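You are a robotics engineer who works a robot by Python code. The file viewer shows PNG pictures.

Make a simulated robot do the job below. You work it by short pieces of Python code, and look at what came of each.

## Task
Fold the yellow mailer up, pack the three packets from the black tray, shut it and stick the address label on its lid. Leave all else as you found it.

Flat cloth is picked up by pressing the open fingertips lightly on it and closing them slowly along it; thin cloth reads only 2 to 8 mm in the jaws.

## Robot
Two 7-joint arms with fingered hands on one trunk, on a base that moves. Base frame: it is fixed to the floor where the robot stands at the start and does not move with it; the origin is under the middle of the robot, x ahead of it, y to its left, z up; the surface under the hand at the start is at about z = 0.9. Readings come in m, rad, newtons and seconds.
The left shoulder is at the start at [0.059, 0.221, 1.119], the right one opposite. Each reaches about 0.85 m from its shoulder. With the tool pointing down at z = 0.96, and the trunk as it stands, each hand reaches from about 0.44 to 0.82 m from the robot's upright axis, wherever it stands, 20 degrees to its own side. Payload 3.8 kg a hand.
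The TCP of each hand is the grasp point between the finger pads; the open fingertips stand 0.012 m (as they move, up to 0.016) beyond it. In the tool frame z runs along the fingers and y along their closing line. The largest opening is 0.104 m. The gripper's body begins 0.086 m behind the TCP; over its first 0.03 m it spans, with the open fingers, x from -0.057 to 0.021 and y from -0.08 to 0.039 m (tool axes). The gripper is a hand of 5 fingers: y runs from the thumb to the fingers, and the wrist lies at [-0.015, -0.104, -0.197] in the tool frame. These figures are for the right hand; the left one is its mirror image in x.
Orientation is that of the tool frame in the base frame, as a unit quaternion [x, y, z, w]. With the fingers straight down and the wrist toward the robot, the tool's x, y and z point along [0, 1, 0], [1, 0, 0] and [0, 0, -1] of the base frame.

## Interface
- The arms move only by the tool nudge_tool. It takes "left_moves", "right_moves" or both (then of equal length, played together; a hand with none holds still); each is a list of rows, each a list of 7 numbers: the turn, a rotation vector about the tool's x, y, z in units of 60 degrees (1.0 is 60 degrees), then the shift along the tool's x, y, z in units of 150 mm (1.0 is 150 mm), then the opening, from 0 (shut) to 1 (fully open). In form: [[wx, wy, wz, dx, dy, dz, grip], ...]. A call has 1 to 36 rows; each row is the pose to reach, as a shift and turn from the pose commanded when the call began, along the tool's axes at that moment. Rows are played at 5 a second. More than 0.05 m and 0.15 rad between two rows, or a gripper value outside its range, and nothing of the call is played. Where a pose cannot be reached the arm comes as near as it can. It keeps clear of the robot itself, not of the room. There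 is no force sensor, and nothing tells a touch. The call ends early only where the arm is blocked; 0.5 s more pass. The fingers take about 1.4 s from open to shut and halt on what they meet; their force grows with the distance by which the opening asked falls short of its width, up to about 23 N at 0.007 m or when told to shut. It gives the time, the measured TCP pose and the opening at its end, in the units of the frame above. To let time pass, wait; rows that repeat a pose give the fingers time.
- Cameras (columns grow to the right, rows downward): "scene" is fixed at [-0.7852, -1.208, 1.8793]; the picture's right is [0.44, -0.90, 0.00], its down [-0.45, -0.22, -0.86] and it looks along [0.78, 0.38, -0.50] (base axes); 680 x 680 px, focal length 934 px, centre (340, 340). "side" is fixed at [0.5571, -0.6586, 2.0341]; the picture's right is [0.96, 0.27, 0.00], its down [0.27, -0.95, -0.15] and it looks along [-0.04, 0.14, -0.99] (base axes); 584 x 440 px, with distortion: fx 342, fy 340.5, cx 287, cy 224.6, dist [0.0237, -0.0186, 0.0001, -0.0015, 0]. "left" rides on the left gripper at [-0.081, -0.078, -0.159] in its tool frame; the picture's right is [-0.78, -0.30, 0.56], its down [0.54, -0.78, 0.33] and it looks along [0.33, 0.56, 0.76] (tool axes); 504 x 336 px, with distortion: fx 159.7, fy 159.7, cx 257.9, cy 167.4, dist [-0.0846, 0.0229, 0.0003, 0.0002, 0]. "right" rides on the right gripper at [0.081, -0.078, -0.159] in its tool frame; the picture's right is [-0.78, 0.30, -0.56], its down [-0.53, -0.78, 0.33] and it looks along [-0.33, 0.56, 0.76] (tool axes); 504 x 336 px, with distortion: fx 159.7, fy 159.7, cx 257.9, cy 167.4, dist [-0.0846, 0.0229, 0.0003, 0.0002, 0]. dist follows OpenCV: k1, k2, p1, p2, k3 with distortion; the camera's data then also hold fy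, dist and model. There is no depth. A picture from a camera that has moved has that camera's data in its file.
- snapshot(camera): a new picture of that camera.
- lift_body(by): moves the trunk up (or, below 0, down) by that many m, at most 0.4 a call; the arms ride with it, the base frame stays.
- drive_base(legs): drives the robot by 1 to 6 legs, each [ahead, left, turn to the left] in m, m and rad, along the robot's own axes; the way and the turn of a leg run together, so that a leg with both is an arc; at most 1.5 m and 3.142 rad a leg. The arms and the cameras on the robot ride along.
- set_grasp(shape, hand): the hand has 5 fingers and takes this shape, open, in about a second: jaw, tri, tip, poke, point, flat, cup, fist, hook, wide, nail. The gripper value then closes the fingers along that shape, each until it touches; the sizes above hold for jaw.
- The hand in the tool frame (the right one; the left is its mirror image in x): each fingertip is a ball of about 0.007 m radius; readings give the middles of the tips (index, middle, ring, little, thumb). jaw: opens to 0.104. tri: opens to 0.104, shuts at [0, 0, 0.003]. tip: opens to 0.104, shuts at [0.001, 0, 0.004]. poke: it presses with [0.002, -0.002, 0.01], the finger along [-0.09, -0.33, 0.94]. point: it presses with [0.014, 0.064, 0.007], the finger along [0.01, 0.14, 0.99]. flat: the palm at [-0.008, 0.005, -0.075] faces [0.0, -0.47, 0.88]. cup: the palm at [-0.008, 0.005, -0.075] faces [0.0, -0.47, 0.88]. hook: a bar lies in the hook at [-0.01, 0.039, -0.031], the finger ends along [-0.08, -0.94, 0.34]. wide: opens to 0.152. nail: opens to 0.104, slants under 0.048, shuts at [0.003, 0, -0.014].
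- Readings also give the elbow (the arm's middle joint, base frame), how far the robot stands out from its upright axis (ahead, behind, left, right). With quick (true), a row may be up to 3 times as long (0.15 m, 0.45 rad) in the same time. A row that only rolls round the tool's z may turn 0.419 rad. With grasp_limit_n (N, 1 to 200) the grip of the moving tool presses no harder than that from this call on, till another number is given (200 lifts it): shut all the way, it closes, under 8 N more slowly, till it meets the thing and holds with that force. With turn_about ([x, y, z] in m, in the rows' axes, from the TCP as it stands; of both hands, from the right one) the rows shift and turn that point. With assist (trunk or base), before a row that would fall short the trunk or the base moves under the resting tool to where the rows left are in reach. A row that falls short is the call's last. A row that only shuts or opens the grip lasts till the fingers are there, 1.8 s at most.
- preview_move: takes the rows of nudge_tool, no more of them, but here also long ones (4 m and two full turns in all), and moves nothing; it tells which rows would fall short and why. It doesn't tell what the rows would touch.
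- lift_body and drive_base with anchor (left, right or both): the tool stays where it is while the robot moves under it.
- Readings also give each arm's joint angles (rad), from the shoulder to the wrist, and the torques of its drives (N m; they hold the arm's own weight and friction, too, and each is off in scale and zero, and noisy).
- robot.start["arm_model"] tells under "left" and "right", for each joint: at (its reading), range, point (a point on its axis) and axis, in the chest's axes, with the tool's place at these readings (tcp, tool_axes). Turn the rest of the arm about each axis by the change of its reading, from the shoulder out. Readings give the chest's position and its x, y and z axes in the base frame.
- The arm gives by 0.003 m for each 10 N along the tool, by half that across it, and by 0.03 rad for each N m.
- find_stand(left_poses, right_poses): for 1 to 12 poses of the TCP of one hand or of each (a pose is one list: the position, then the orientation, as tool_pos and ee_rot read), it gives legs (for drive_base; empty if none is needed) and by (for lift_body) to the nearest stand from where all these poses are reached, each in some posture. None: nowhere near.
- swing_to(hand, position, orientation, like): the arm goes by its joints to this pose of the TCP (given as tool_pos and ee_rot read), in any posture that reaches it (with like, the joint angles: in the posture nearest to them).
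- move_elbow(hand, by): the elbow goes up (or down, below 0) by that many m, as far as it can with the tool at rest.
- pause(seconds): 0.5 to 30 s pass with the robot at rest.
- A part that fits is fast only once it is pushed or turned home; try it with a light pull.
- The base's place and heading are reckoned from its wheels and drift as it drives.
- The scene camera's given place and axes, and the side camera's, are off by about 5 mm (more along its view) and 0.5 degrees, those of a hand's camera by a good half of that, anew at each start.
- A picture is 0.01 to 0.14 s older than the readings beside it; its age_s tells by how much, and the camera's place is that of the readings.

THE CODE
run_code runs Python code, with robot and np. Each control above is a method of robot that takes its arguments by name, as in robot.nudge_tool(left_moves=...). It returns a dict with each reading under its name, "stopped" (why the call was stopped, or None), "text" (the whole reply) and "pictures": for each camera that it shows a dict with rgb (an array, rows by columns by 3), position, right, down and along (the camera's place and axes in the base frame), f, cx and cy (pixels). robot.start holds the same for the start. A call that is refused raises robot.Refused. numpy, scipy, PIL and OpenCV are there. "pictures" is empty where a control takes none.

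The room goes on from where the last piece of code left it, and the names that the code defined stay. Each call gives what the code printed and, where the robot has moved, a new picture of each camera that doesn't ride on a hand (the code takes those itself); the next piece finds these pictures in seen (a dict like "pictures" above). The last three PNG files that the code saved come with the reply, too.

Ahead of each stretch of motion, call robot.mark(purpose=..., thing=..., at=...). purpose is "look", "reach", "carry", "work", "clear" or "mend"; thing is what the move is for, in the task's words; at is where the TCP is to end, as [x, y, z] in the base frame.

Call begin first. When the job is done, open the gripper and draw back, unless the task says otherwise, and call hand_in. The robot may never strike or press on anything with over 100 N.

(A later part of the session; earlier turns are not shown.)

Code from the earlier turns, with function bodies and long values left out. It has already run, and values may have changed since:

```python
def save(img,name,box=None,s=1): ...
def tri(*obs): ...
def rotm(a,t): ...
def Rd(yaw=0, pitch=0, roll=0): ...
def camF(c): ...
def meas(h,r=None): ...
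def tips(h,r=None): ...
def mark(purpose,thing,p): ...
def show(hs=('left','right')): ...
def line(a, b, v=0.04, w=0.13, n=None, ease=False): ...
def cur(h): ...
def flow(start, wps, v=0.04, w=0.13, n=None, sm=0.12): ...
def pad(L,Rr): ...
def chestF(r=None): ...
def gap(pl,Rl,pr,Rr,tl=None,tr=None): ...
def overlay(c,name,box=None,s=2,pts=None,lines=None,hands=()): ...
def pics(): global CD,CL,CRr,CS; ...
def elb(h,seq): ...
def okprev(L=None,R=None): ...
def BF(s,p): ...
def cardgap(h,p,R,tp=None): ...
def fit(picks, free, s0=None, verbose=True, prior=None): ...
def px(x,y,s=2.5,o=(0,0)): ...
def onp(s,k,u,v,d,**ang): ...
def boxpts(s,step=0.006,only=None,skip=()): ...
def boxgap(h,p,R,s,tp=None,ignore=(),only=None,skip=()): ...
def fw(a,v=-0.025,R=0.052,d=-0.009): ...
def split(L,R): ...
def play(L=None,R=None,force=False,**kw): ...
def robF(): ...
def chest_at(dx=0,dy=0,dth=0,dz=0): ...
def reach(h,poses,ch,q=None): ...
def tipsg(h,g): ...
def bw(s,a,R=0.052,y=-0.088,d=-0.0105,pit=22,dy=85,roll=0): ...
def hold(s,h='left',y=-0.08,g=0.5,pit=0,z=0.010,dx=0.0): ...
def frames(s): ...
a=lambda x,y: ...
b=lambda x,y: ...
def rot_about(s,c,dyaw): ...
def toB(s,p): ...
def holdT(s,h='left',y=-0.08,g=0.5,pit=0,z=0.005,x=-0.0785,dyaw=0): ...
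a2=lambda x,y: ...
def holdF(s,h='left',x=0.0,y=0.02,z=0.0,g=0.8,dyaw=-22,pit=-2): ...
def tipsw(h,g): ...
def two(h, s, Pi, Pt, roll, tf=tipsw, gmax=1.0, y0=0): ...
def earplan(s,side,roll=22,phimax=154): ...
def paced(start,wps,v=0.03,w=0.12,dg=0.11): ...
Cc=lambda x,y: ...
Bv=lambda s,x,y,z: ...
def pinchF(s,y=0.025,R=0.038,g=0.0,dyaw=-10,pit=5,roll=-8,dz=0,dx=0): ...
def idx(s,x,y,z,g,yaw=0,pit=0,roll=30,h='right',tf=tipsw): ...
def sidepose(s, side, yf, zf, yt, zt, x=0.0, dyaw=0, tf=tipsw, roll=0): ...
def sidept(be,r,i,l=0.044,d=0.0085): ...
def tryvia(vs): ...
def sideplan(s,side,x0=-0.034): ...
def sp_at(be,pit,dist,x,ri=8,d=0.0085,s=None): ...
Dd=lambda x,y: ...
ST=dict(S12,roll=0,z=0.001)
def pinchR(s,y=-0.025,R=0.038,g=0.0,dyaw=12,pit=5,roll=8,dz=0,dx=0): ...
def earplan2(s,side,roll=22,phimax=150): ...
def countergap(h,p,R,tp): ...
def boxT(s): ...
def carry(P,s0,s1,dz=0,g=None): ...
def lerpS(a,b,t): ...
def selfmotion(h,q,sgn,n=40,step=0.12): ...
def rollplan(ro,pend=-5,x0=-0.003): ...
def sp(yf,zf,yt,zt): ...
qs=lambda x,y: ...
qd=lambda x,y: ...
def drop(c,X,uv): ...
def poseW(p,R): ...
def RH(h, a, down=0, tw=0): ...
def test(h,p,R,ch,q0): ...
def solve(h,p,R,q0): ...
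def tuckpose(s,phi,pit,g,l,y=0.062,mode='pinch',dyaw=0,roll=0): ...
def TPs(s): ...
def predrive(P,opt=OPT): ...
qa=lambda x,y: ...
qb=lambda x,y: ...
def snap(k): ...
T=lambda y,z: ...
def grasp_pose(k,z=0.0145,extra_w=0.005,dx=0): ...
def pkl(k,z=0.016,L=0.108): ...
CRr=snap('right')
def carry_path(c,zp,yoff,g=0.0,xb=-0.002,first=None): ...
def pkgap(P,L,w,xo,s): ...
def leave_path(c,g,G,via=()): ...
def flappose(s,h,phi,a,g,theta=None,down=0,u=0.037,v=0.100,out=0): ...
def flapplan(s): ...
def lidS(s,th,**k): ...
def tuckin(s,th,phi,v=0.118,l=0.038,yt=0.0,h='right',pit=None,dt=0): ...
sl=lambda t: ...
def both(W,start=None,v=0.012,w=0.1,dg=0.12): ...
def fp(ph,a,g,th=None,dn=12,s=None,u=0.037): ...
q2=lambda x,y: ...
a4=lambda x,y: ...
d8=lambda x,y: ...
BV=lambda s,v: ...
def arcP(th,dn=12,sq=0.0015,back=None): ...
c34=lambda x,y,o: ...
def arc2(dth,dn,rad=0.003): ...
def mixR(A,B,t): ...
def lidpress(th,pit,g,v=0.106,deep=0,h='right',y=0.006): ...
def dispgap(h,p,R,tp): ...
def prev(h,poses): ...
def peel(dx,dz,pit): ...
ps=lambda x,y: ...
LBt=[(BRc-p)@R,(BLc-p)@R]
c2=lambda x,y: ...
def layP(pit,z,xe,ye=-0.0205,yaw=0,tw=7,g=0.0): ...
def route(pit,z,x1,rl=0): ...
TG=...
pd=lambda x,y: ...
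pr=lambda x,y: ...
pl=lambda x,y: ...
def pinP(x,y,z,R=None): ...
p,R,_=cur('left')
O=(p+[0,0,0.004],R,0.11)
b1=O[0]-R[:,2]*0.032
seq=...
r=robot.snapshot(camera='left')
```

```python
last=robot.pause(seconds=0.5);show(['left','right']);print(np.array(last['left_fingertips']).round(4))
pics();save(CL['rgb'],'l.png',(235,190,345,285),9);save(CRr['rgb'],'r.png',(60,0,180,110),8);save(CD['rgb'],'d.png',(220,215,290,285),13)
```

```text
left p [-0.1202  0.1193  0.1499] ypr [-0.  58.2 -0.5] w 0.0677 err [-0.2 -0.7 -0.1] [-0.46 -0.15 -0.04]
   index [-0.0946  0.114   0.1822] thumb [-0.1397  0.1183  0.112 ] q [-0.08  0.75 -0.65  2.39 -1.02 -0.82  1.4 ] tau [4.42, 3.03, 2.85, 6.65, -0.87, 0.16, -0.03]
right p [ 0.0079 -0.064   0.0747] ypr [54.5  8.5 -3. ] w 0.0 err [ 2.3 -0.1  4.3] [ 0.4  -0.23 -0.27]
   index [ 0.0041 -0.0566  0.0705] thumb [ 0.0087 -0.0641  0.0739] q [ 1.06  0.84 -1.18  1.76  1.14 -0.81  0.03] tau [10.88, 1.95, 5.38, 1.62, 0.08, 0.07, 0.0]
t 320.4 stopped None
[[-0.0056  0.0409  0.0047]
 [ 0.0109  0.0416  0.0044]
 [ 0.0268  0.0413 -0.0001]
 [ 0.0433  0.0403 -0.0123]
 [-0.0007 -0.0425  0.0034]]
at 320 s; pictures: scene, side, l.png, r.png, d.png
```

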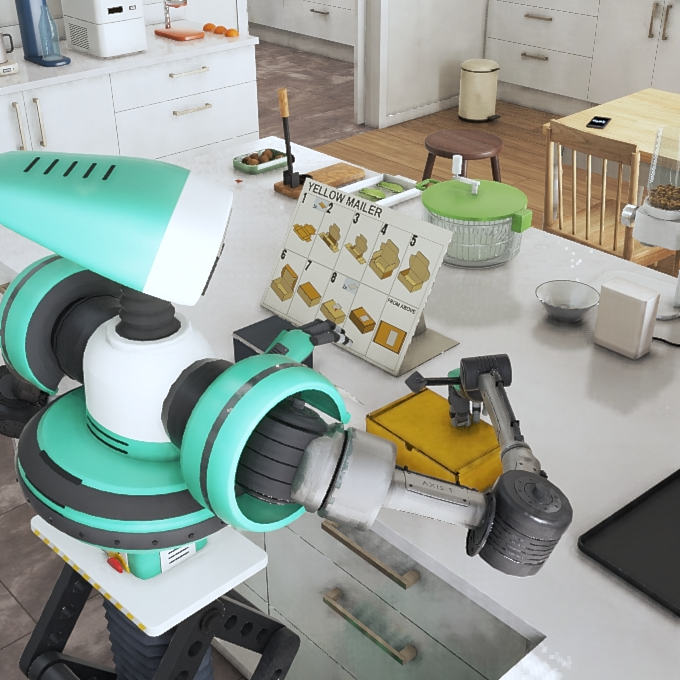

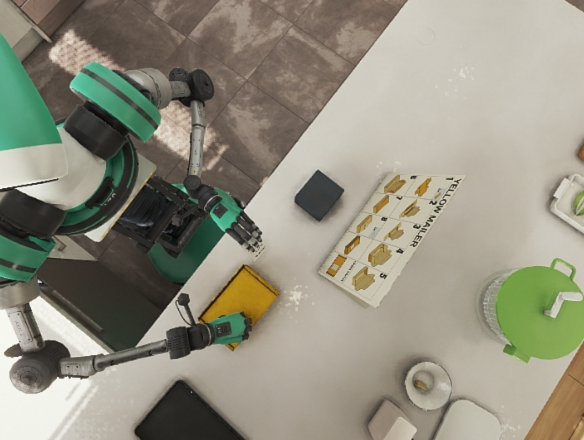

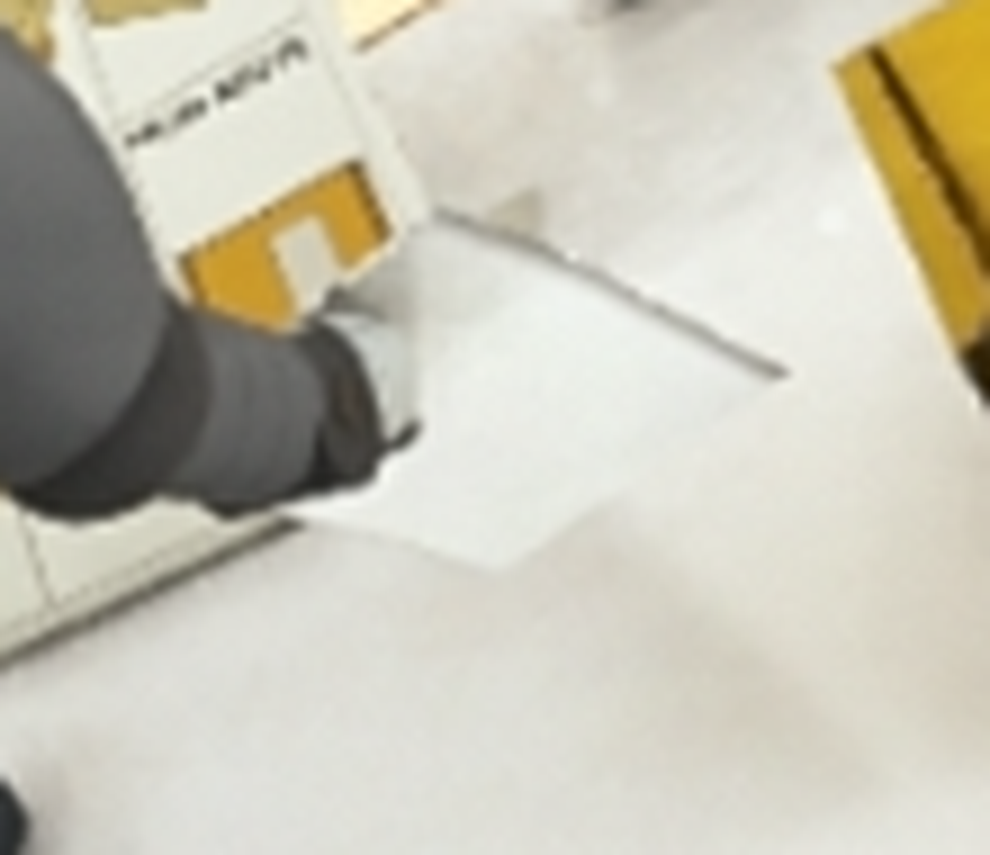

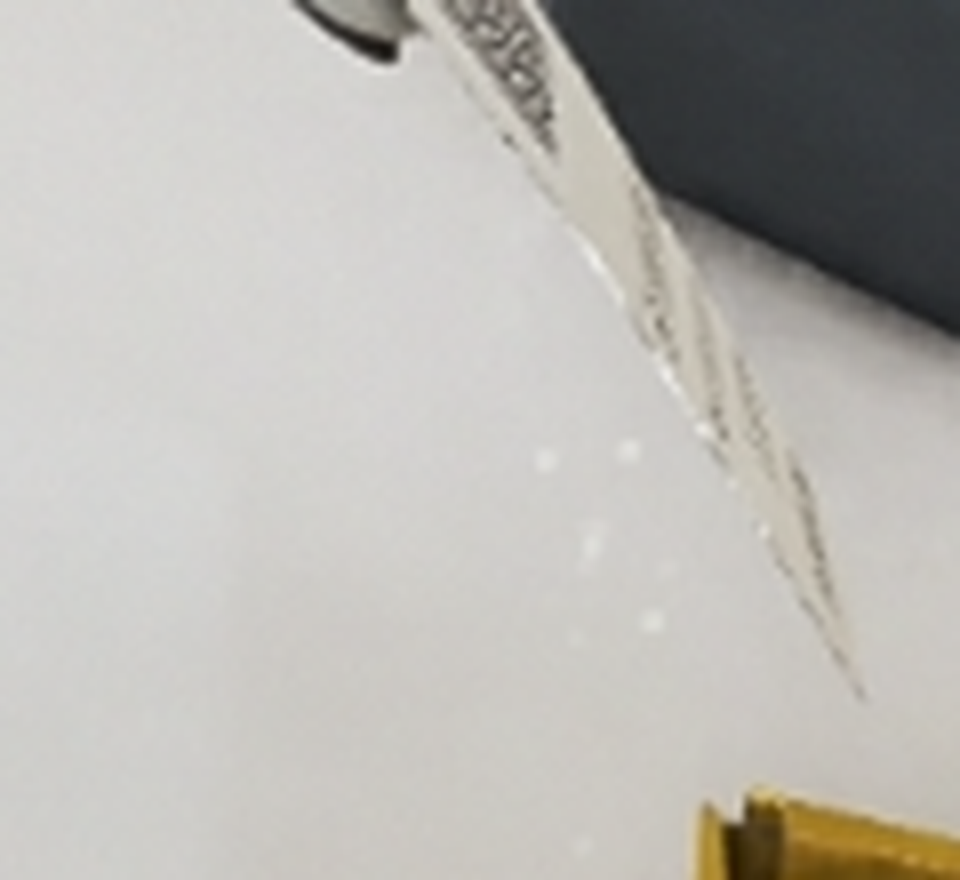

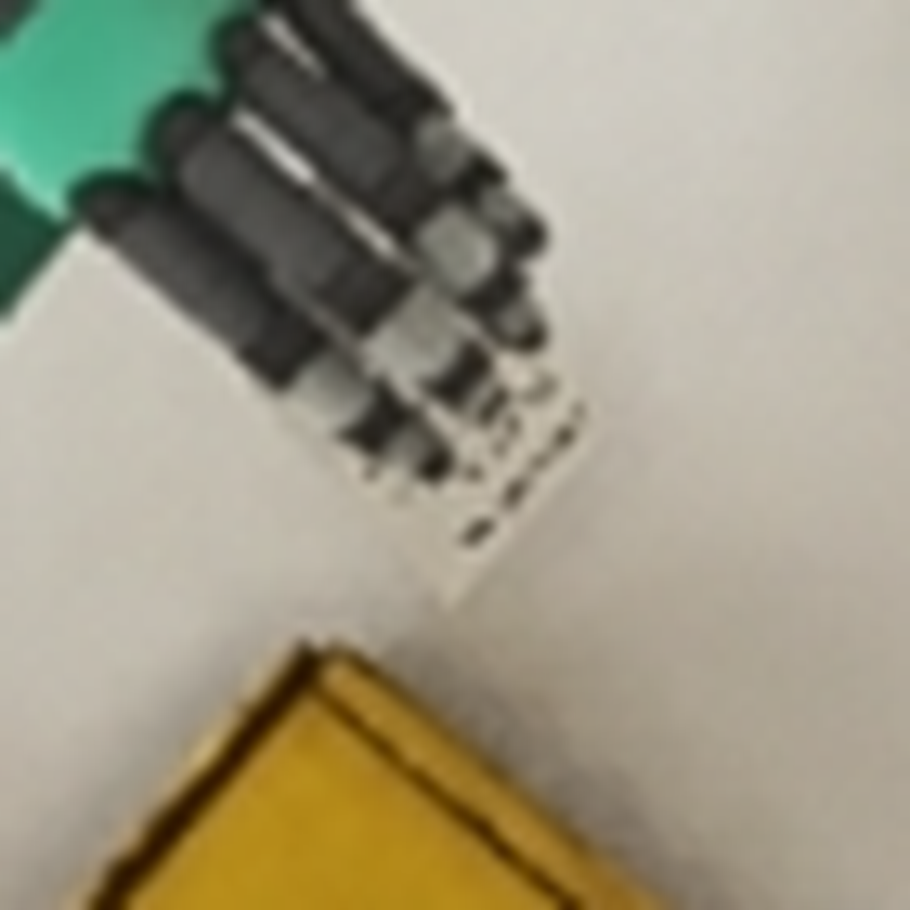

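```python
pd=lambda x,y:(camF(CD),px(x,y,13,(220,215)));pr=lambda x,y:(camF(CRr),px(x,y,8,(60,0)));pl=lambda x,y:(camF(CL),px(x,y,9,(235,190)))
BRc,e1=tri(pl(790,372),pd(450,607),pr(865,700));BLc,e2=tri(pl(500,572),pd(602,420))
print(BRc.round(4),e1,BLc.round(4),e2,np.linalg.norm(BRc-BLc))
p,R=meas('left');th=np.array(tips('left'))[4];m=(BRc+BLc)/2-th;print('from thumb',m.round(4),np.linalg.norm(m),np.degrees(np.arctan2(m[2],m[0])));print('tool',((BRc-p)@R).round(4),((BLc-p)@R).round(4))
print('before, from thumb',np.linalg.norm((LBt[0]+LBt[1])/2-np.array([-0.0005,-0.0058,0.0017])))
tr=np.array(last['right_fingertips']);print(tr.round(4))
tl=tipsw('left',0.09)
def thumbP(pit,x,z,g=0.09,ye=-0.0215,tw=7,yaw=0):
    R=Rd(ST['yaw']+yaw,pit,0)@rotm([0,0,1],np.radians(tw));return(BF(ST,(x,ye,z))-R@tipsw('left',g)[4],R,g)
PL=[thumbP(60,-0.031,0.079),thumbP(45,-0.033,0.076),thumbP(35,-0.04,0.075)]
print([boxgap('left',a_[0],a_[1],ST,tl) for a_ in PL])
for yw,pit,rl in((52,8,-3),(70,14,0),(85,14,0),(85,14,8),(85,25,0),(100,14,0),(70,25,8),(85,35,5)):
    R=Rd(ST['yaw']+yw,pit,rl);p=BF(ST,(0.008,-0.0205,0.071))-R@tr[0]
    print(yw,pit,rl,[gap(a_[0],a_[1],p,R,tl,tr) for a_ in PL],reach('right',[(p,R,0)],chestF()),[toB(ST,p+R@t).round(3).tolist() for t in tr[[1,2,4]]])
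```

```text
[-0.0809  0.0872  0.0654] [0.0013, 0.0006, 0.0015] [-0.0854  0.1435  0.0553] [0.0002, 0.0002] 0.05743783228471296
from thumb [ 0.0566 -0.003  -0.0517] 0.0766602581657937 -42.417749160567716
tool [-0.0314 -0.0512  0.0781] [ 0.025  -0.0619  0.0793]
before, from thumb 0.07746031271156592
[[ 0.0076  0.0032  0.0043]
 [-0.0113  0.0004  0.0032]
 [-0.0279  0.0044  0.    ]
 [-0.0429  0.0055 -0.0117]
 [-0.0007  0.0002  0.0009]]
[(0.0073, 37, 'front'), (0.0053, 40, 'lid'), (0.0045, 40, 'lid')]
52 8 -3 [(0.0007, (15, 36)), (-0.0046, (15, 37)), (-0.004, (14, 36))] ['ok  q4 1.82 q5 1.13 q6 -0.81 q7 0.06 el [-0.28 -0.44  0.26]'] [[0.021, -0.034, 0.073], [0.036, -0.042, 0.077], [0.012, -0.028, 0.074]]
70 14 0 [(0.0098, (16, 38)), (0.0063, (16, 38)), (0.0079, (15, 37))] ['ok  q4 1.63 q5 1.69 q6 -0.79 q7 -0.66 el [-0.28 -0.44  0.25]'] [[0.025, -0.03, 0.071], [0.041, -0.033, 0.075], [0.015, -0.027, 0.074]]
85 14 0 [(0.0096, (22, 14)), (0.0056, (22, 14)), (0.0057, (26, 12))] ['ok  q4 1.43 q5 1.89 q6 -1.02 q7 -1.03 el [-0.26 -0.41  0.25]'] [[0.027, -0.025, 0.071], [0.043, -0.023, 0.075], [0.016, -0.025, 0.074]]
85 14 8 [(0.0132, (22, 14)), (0.0091, (22, 14)), (0.0111, (22, 15))] ['ok  q4 1.29 q5 1.96 q6 -1.14 q7 -1.01 el [-0.25 -0.39  0.25]'] [[0.026, -0.025, 0.069], [0.044, -0.023, 0.07], [0.016, -0.025, 0.072]]
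85 25 0 [(0.008, (22, 14)), (0.0033, (21, 13)), (0.0032, (20, 12))] ['ok  q4 1.40 q5 2.08 q6 -0.99 q7 -1.24 el [-0.28 -0.42  0.23]'] [[0.027, -0.025, 0.071], [0.043, -0.024, 0.075], [0.016, -0.025, 0.073]]
100 14 0 [(0.0066, (22, 14)), (0.0026, (22, 14)), (0.0022, (26, 12))] ['ok  q4 1.19 q5 1.98 q6 -1.28 q7 -1.31 el [-0.24 -0.37  0.25]'] [[0.027, -0.02, 0.071], [0.043, -0.014, 0.075], [0.017, -0.023, 0.074]]
70 25 8 [(0.0135, (22, 14)), (0.0096, (22, 15)), (0.0111, (21, 14))] ['ok  q4 1.54 q5 2.00 q6 -0.76 q7 -0.91 el [-0.3  -0.44  0.23]'] [[0.025, -0.03, 0.068], [0.041, -0.033, 0.07], [0.015, -0.027, 0.072]]
85 35 5 [(0.0105, (22, 14)), (0.0072, (21, 13)), (0.0077, (20, 13))] ['ok  q4 1.28 q5 2.25 q6 -1.05 q7 -1.37 el [-0.29 -0.41  0.21]'] [[0.026, -0.025, 0.069], [0.043, -0.025, 0.072], [0.016, -0.026, 0.071]]
at 320 s; pictures: none, as the robot has not moved
```

```python
tr=np.array([[0.005,0.0054,0.0039],[-0.0113,0.0004,0.0032],[-0.0279,0.0044,0.],[-0.0429,0.0055,-0.0117],[-0.0011,-0.0012,0.0016]])
Rpin=Rd(ST['yaw']+76,14,3)
def pinP(x,y,z,R=None):
    R=Rpin if R is None else R;return(BF(ST,(x,y,z))-R@tr[0],R,0.0)
Pn=pinP(0.009,-0.016,0.071);print([toB(ST,Pn[0]+Rpin@t).round(4).tolist() for t in tr])
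GL=0.09
HV=thumbP(60,-0.0126,0.134,GL,tw=10)
p,R,g=cur('left')
L=flow(cur('left'),[(p+[0.015,-0.01,0.025],mixR(R,HV[1],0.3),g),(np.array([-0.055,0.0,0.155]),HV[1],g),HV[:2]+(g,)],v=0.03,w=0.1,sm=0.1)
n=len(L);gs=[g+(GL-g)*min(1,(i+1)/6) for i in range(n)];L=[(a_[0],a_[1],g_) for a_,g_ in zip(L,gs)]
p,R,g=cur('right')
Rr=flow(cur('right'),[(p+[0,0,0.02],R,0),pinP(0.045,-0.06,0.115)],v=0.025,w=0.1,n=6,sm=0.1)
L2,R2=pad(L,Rr)
for a_,b_ in zip(L2,R2):
    tp=tipsw('left',a_[2]);far=[a_[0]+a_[1]@(tp[4]+np.array(c)) for c in((-0.031,-0.009,0.075),(0.026,-0.019,0.076))]
    print(a_[0].round(3),round(a_[2],2),[toB(ST,f).round(3).tolist() for f in far],gap(a_[0],a_[1],b_[0],b_[1],tp,tr)[0],round(min(np.linalg.norm(f-b_[0]) for f in far),3))
print(elb('left',L),elb('right',Rr),okprev(L2,R2))
```

```text
[[0.009, -0.016, 0.071], [0.0236, -0.0248, 0.0696], [0.0406, -0.0259, 0.0728], [0.0553, -0.0313, 0.0836], [0.0133, -0.0242, 0.0713]]
[-0.114  0.116  0.159] 0.39 [[-0.045, 0.133, 0.078], [-0.047, 0.19, 0.07]] 0.1625 0.17
[-0.102  0.101  0.172] 0.33 [[-0.03, 0.119, 0.093], [-0.031, 0.177, 0.087]] 0.1528 0.16
[-0.089  0.075  0.169] 0.27 [[-0.017, 0.094, 0.094], [-0.017, 0.152, 0.089]] 0.1392 0.144
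[-0.077  0.048  0.164] 0.21 [[-0.003, 0.068, 0.093], [-0.003, 0.125, 0.09]] 0.1238 0.127
[-0.065  0.021  0.159] 0.15 [[0.01, 0.041, 0.091], [0.011, 0.099, 0.09]] 0.108 0.111
[-0.053 -0.006  0.155] 0.09 [[0.023, 0.014, 0.091], [0.024, 0.071, 0.09]] 0.0882 0.089
[-0.042 -0.033  0.152] 0.09 [[0.033, -0.014, 0.088], [0.034, 0.044, 0.087]] 0.0618 0.063
[-0.032 -0.059  0.149] 0.09 [[0.042, -0.04, 0.085], [0.043, 0.018, 0.085]] 0.0403 0.042
[-0.028 -0.069  0.148] 0.09 [[0.045, -0.05, 0.084], [0.046, 0.007, 0.084]] 0.0336 0.037
('ikerr 0.0000', 'elbow', array([-0.466,  0.238,  0.084]), 'q4', np.float64(1.84), np.float64(2.39), 'q6', np.float64(-0.87)) ('ikerr 0.0001', 'elbow', array([-0.272, -0.431,  0.26 ]), 'q4', np.float64(1.37), np.float64(1.76), 'q6', np.float64(-1.07)) True
at 320 s; pictures: scene, side
```

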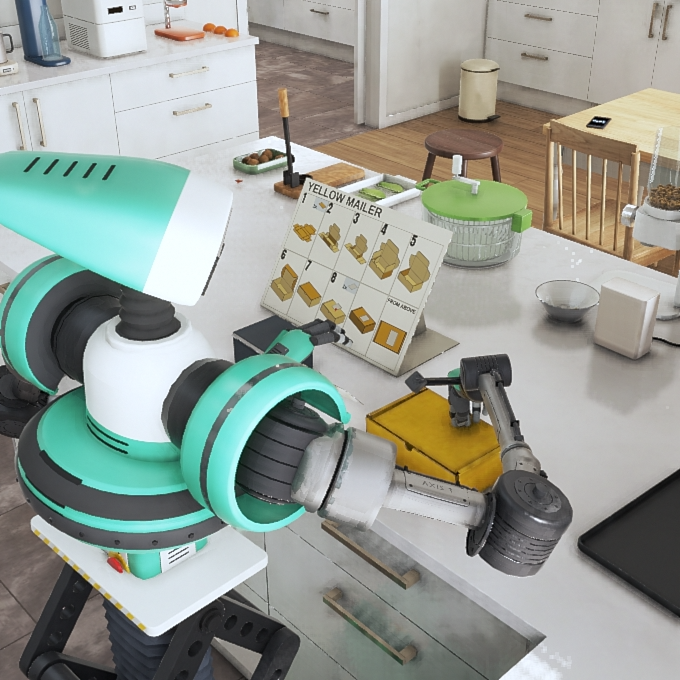

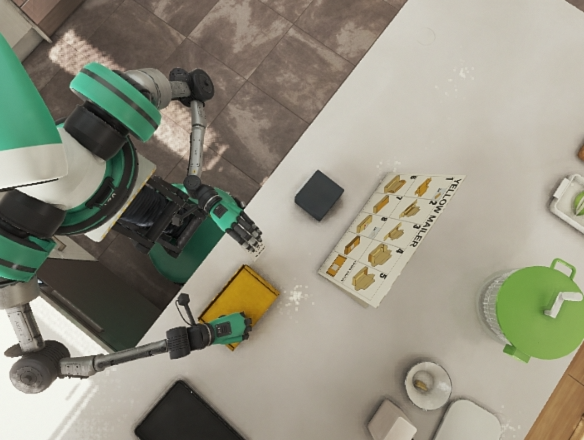

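```python
Rpin=Rd(ST['yaw']+76,14,-0.5)
p,R,g=cur('right')
Rr=flow(cur('right'),[(p+[0,0,0.02],R,0),pinP(0.045,-0.06,0.115)],v=0.025,w=0.1,n=6,sm=0.1)
mark('mend','address label (bring it back over the lid)',L[-1][0])
play(L,Rr);show(['left','right'])
pics()
overlay(CL,'l.png',(205,140,345,260),7,lines=[TG]);overlay(CRr,'r.png',(100,90,290,280),5,lines=[TG]);overlay(CD,'d.png',(185,250,295,360),8,lines=[TG])
```

```text
left p [-0.0281 -0.0692  0.1512] ypr [-2.5 59.8  8.4] w 0.0214 err [ 0.2 -0.5  3. ] [-0.3  -0.16 -0.11]
   index [-0.0198 -0.0766  0.1589] thumb [-0.0313 -0.0686  0.1472] q [ 0.34  0.13 -0.99  1.85 -1.12 -0.87  1.1 ] tau [8.38, -4.54, 2.63, 7.0, -0.78, 0.42, 0.04]
right p [ 0.0292 -0.1094  0.1186] ypr [78.6 13.8 -0.5] w 0.0 err [-0.6  0.   1.1] [-0.22  0.04 -0.01]
   index [ 0.0226 -0.1039  0.1151] thumb [ 0.03   -0.1092  0.1178] q [ 1.09  0.83 -1.02  1.44  1.86 -1.03 -0.9 ] tau [14.93, 2.85, 7.77, 2.16, 0.62, 0.63, 0.06]
t 322.9 stopped None
at 323 s; pictures: scene, side, l.png, r.png, d.png
```

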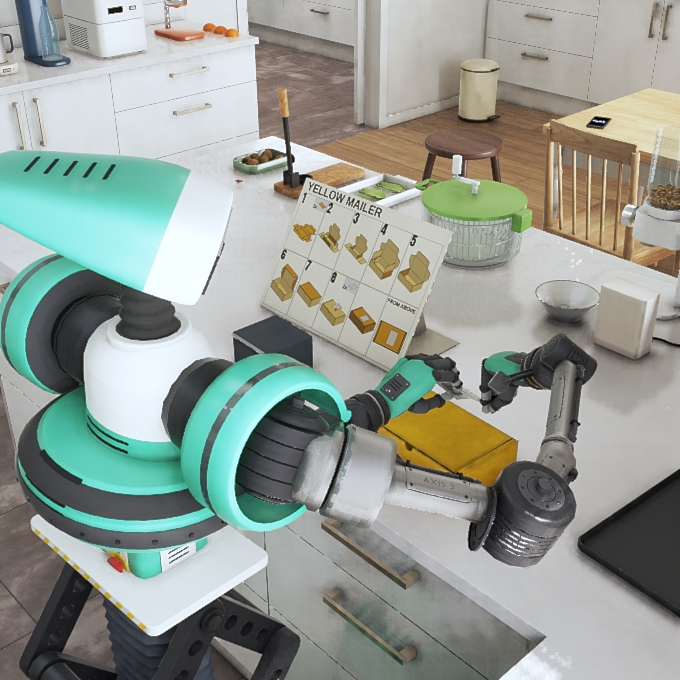

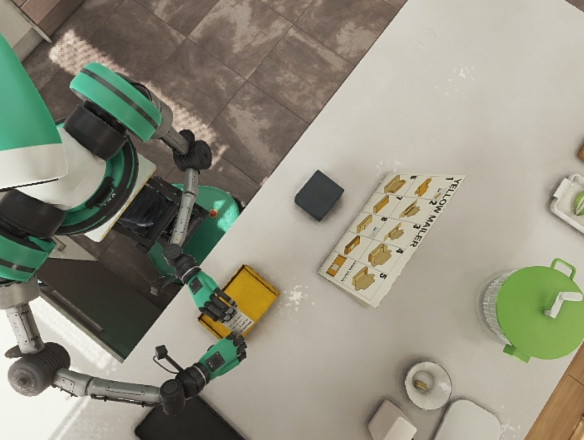

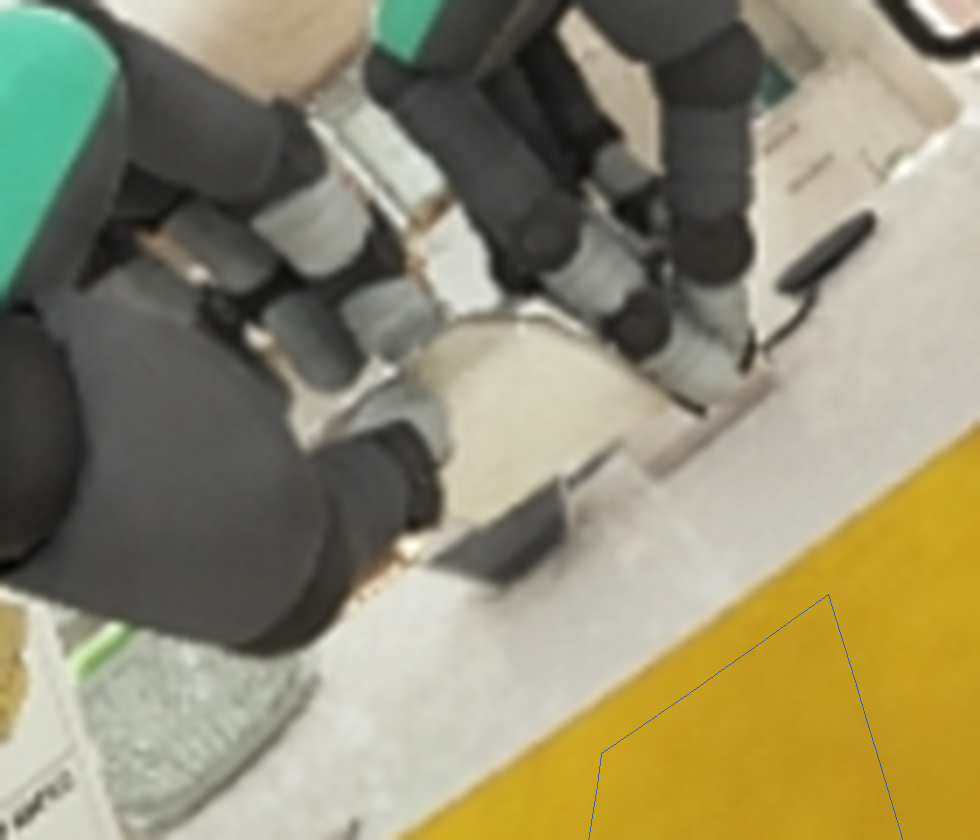

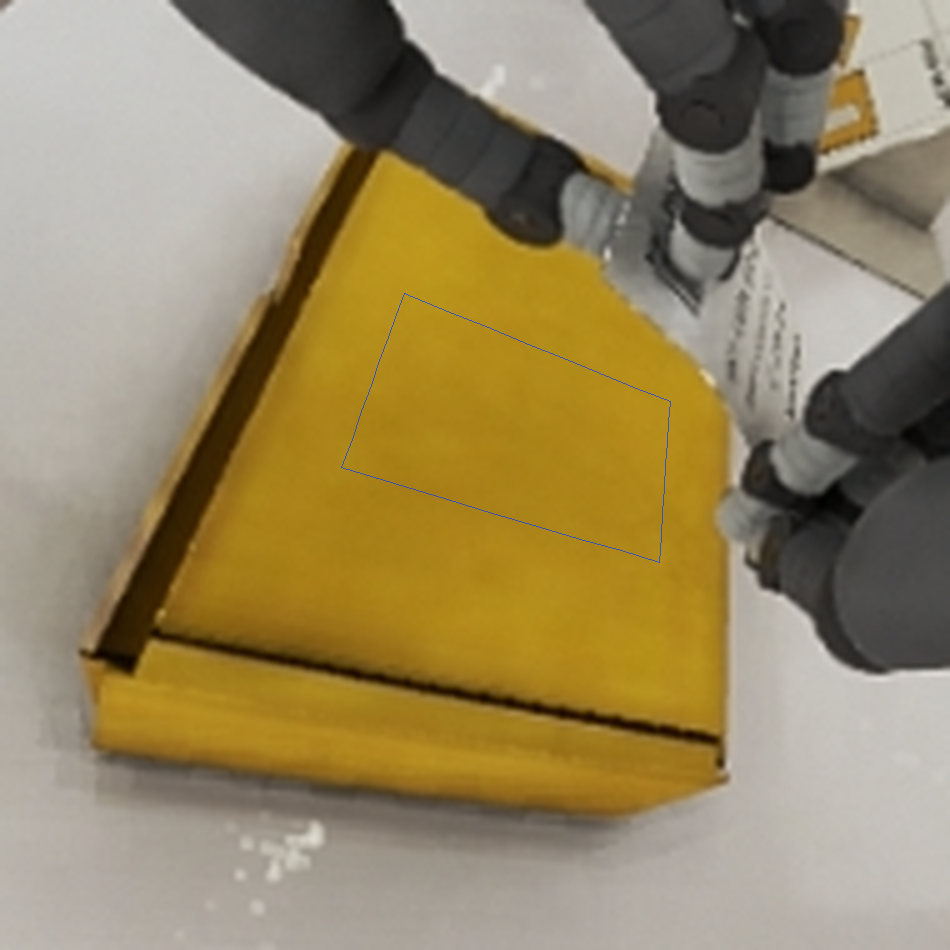

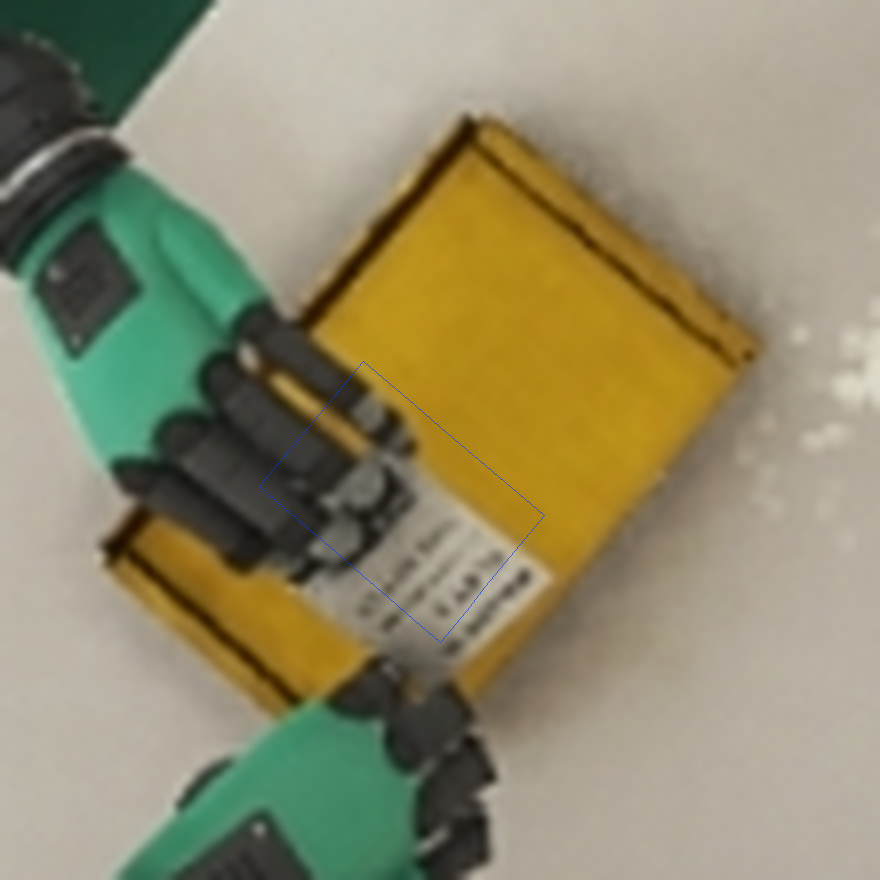

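```python
last=robot.pause(seconds=0.5);show(['left','right']);print(np.array(last['left_fingertips']).round(4))
pics()
overlay(CL,'l.png',(205,140,345,260),7,lines=[TG]);overlay(CRr,'r.png',(100,90,290,280),5,lines=[TG]);overlay(CD,'d.png',(185,250,295,360),8,lines=[TG])
```

```text
left p [-0.0281 -0.0692  0.1511] ypr [-2.5 59.8  8.4] w 0.0119 err [ 0.2 -0.5  2.9] [-0.3  -0.16 -0.11]
   index [-0.0219 -0.0756  0.1569] thumb [-0.0295 -0.07    0.1481] q [ 0.34  0.13 -0.99  1.85 -1.12 -0.87  1.1 ] tau [8.77, -4.94, 2.26, 7.43, -0.86, 0.36, 0.03]
right p [ 0.0293 -0.1096  0.1185] ypr [78.6 13.7 -0.4] w 0.0 err [-0.5 -0.1  1. ] [-0.23  0.15  0.  ]
   index [ 0.0227 -0.104   0.115 ] thumb [ 0.0301 -0.1093  0.1177] q [ 1.09  0.83 -1.02  1.44  1.86 -1.03 -0.9 ] tau [15.14, 2.49, 7.8, 1.99, 0.63, 0.63, 0.03]
t 323.6 stopped None
[[-0.0052  0.009   0.0022]
 [ 0.011   0.0106  0.0032]
 [ 0.0269  0.0087  0.0009]
 [ 0.0434  0.0111 -0.0115]
 [-0.0013 -0.0032  0.0002]]
at 324 s; pictures: scene, side, l.png, r.png, d.png
```

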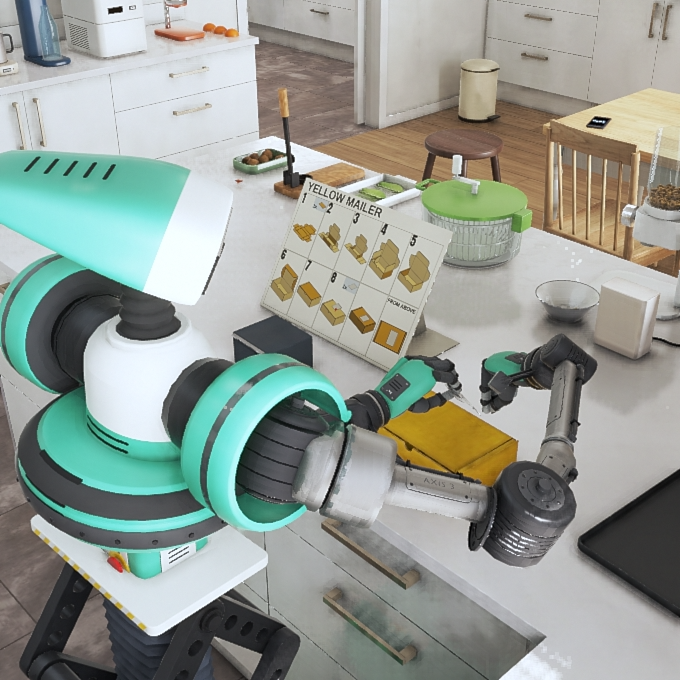

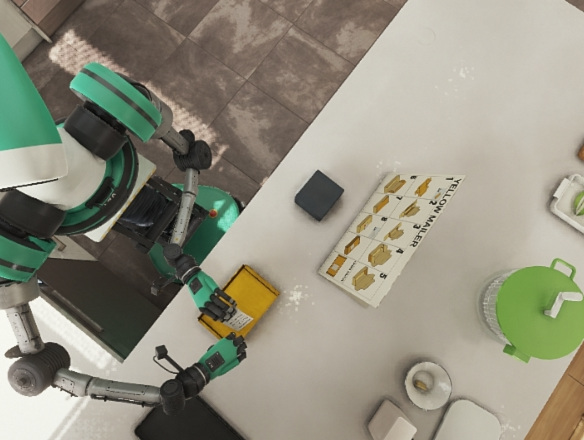

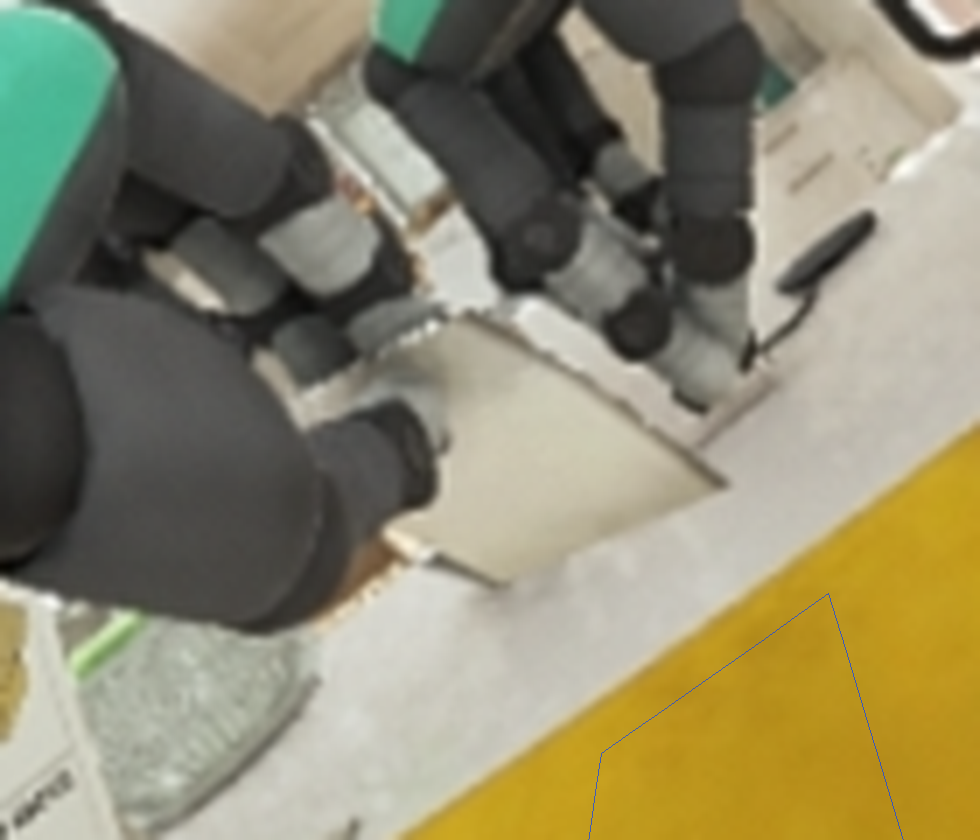

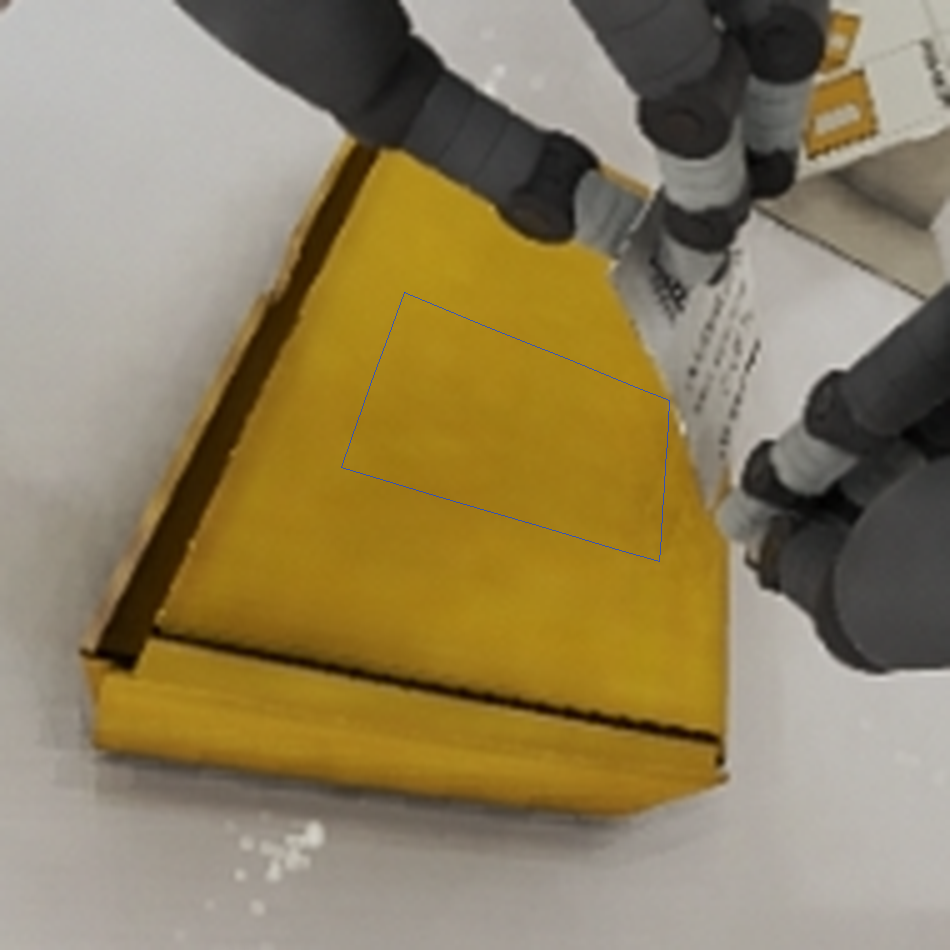

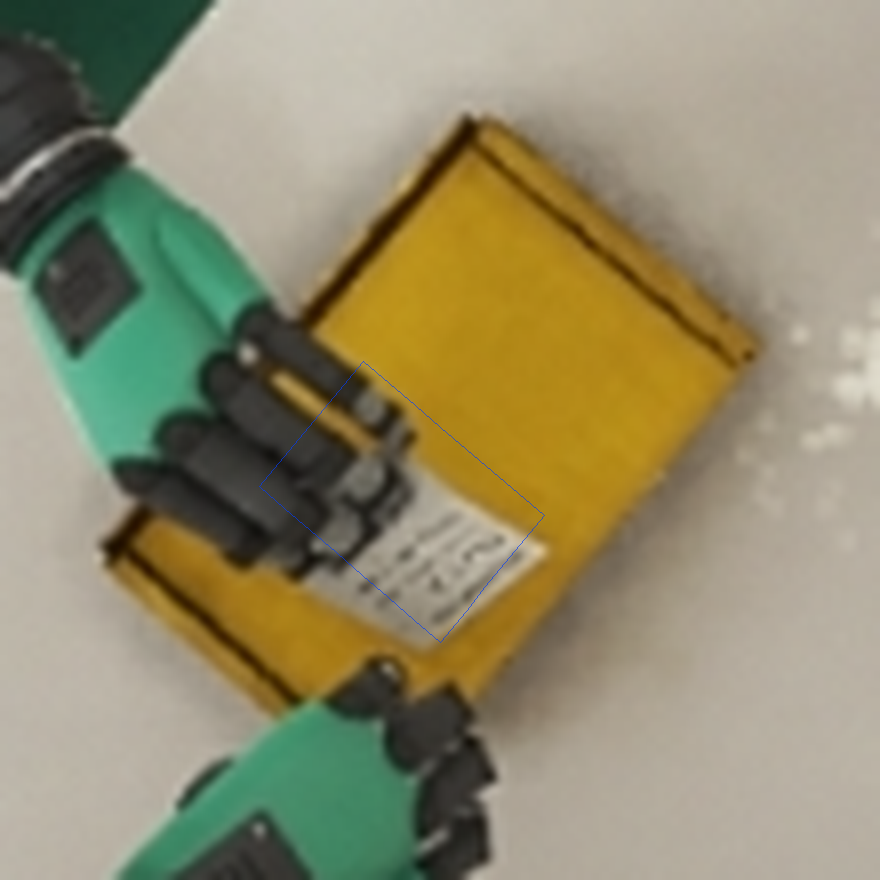

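```python
p,R,g=cur('left');GL=0.21
mark('mend','address label (free the fingers from it before laying it)',p)
play([(p,R,GL)],None);show(['left']);print(np.array(last['left_fingertips']).round(4))
pics()
overlay(CL,'l.png',(205,140,345,260),7,lines=[TG]);overlay(CRr,'r.png',(100,90,290,280),5,lines=[TG]);overlay(CD,'d.png',(185,250,295,360),8,lines=[TG])
```

```text
left p [-0.0281 -0.0692  0.1511] ypr [-2.5 59.8  8.4] w 0.0368 err [ 0.2 -0.5  2.9] [-0.3  -0.16 -0.11]
   index [-0.0137 -0.0779  0.1676] thumb [-0.0402 -0.0649  0.124 ] q [ 0.34  0.13 -0.99  1.85 -1.12 -0.87  1.1 ] tau [8.29, -5.09, 2.07, 6.97, -0.87, 0.36, 0.0]
t 325.4 stopped None
[[-0.0056  0.0225  0.0039]
 [ 0.0107  0.0214  0.0048]
 [ 0.0276  0.0235 -0.0003]
 [ 0.0422  0.025  -0.0114]
 [-0.0002 -0.0299  0.0031]]
at 326 s; pictures: scene, side, l.png, r.png, d.png
```

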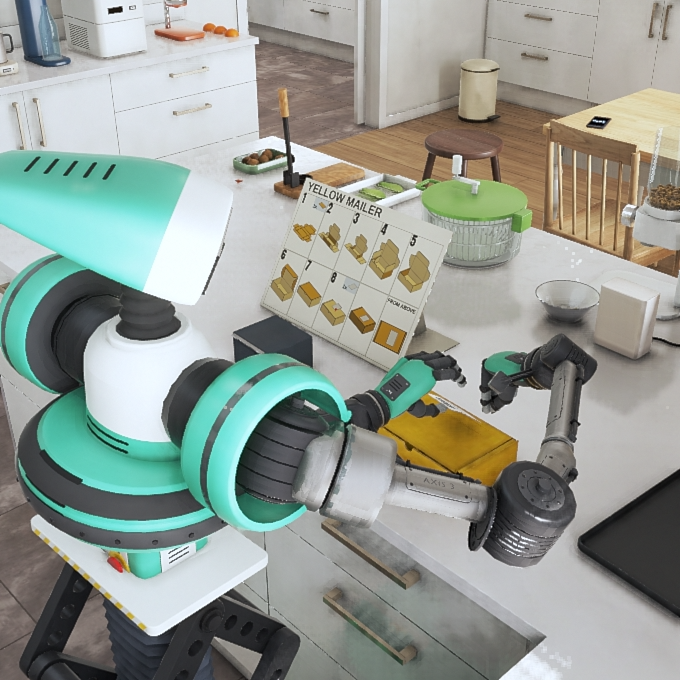

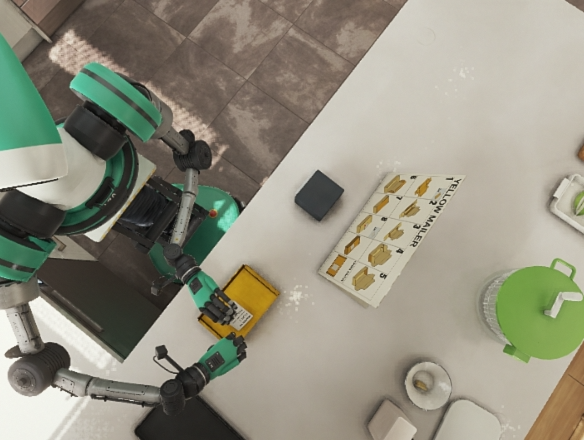

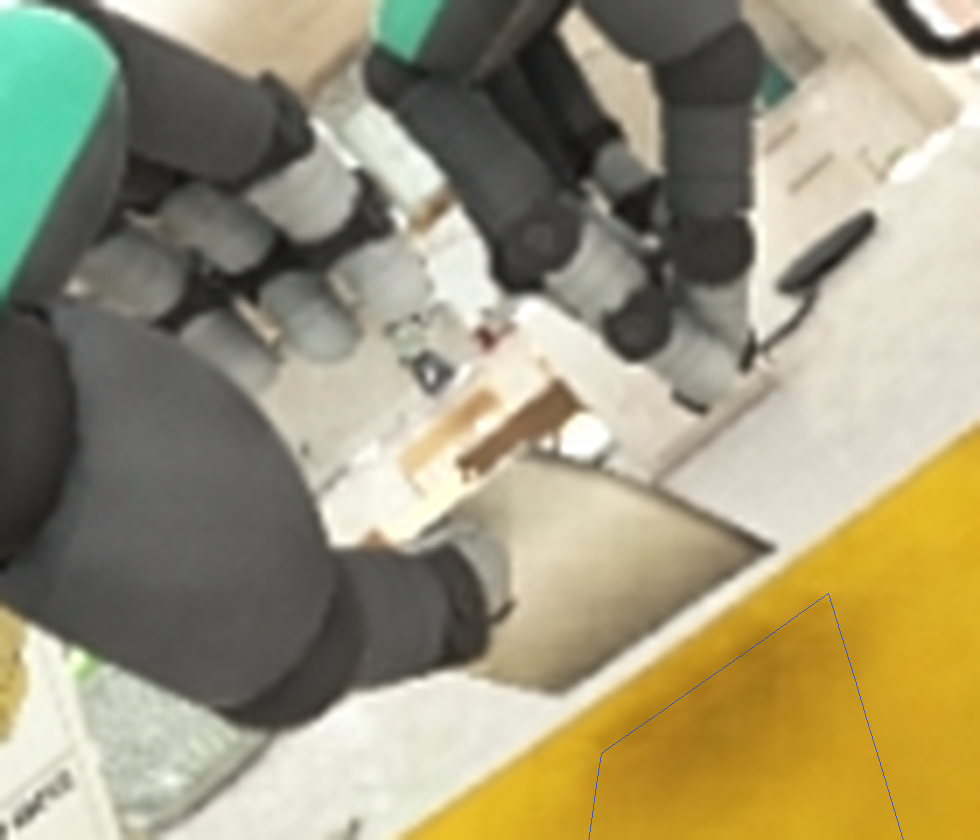

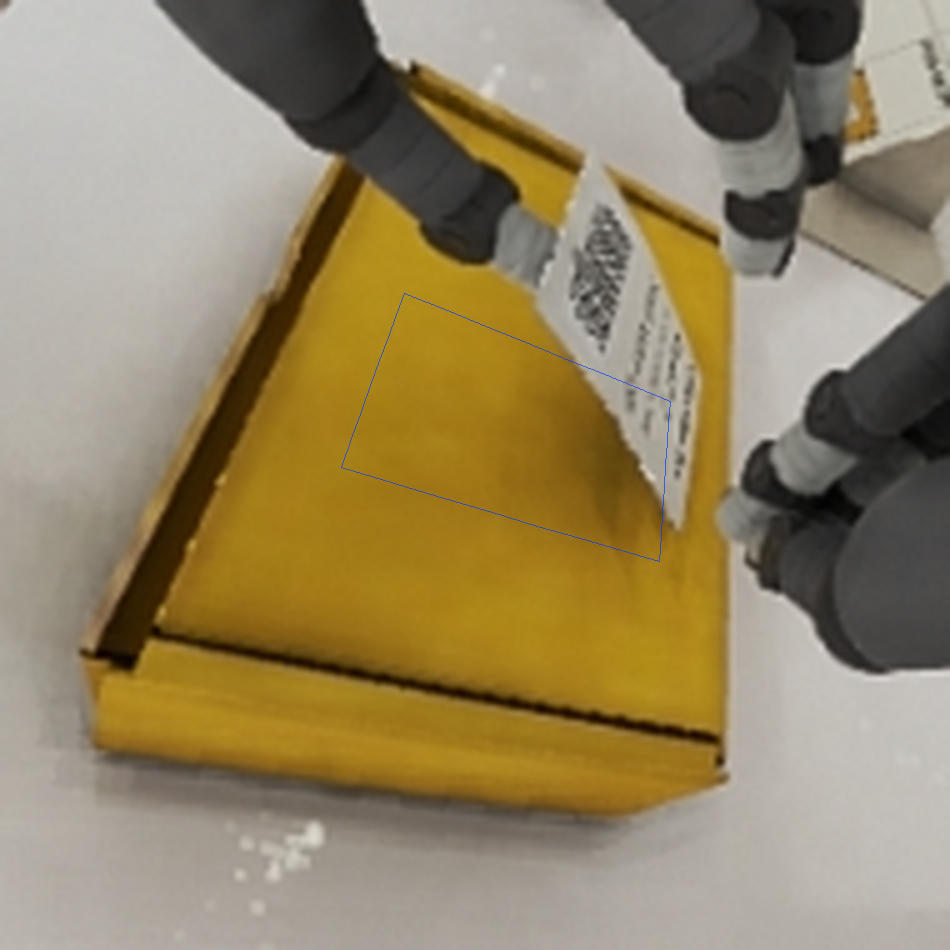

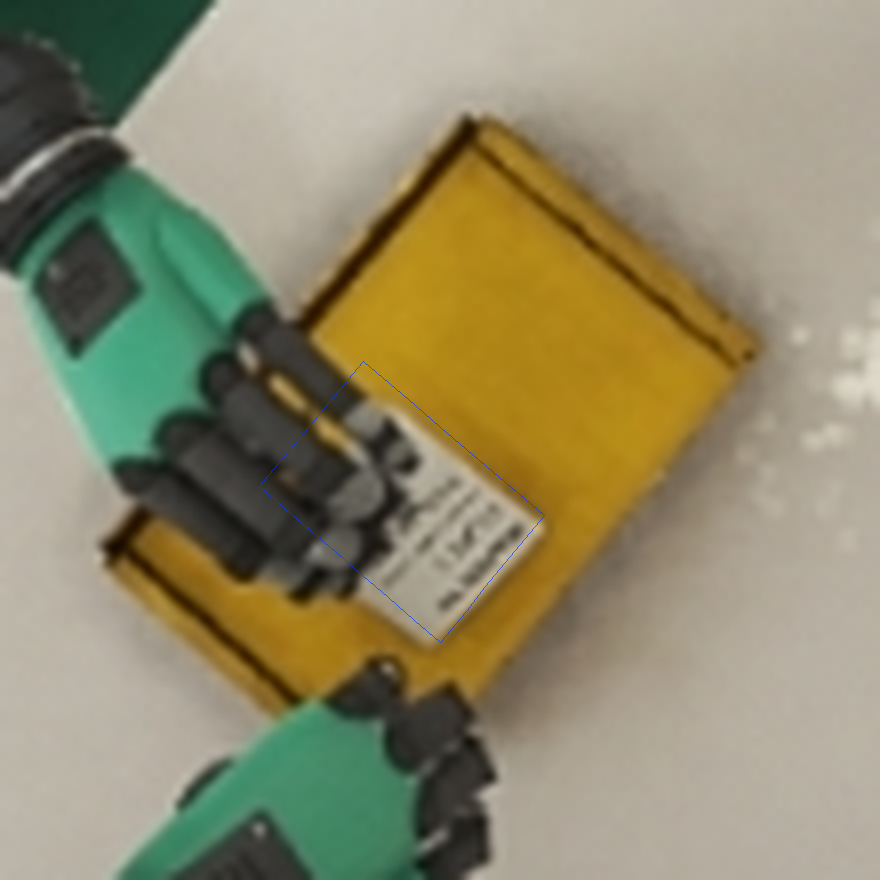

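```python
last=robot.pause(seconds=0.5);show(['left']);print(np.array(last['left_fingertips']).round(4))
pics()
overlay(CL,'l.png',(205,140,345,260),7,lines=[TG]);overlay(CRr,'r.png',(100,90,290,280),5,lines=[TG]);overlay(CD,'d.png',(185,250,295,360),8,lines=[TG])
```

```text
left p [-0.0281 -0.0692  0.1511] ypr [-2.5 59.8  8.4] w 0.0315 err [ 0.2 -0.5  2.9] [-0.3  -0.16 -0.11]
   index [-0.0137 -0.0779  0.1676] thumb [-0.0366 -0.0655  0.1288] q [ 0.34  0.13 -0.99  1.85 -1.12 -0.87  1.1 ] tau [8.19, -5.15, 2.01, 6.61, -0.85, 0.33, -0.02]
t 326.7 stopped None
[[-0.0056  0.0225  0.0039]
 [ 0.0107  0.0214  0.0048]
 [ 0.0276  0.0235 -0.0003]
 [ 0.0422  0.025  -0.0114]
 [ 0.     -0.0239  0.0038]]
at 327 s; pictures: scene, side, l.png, r.png, d.png
```

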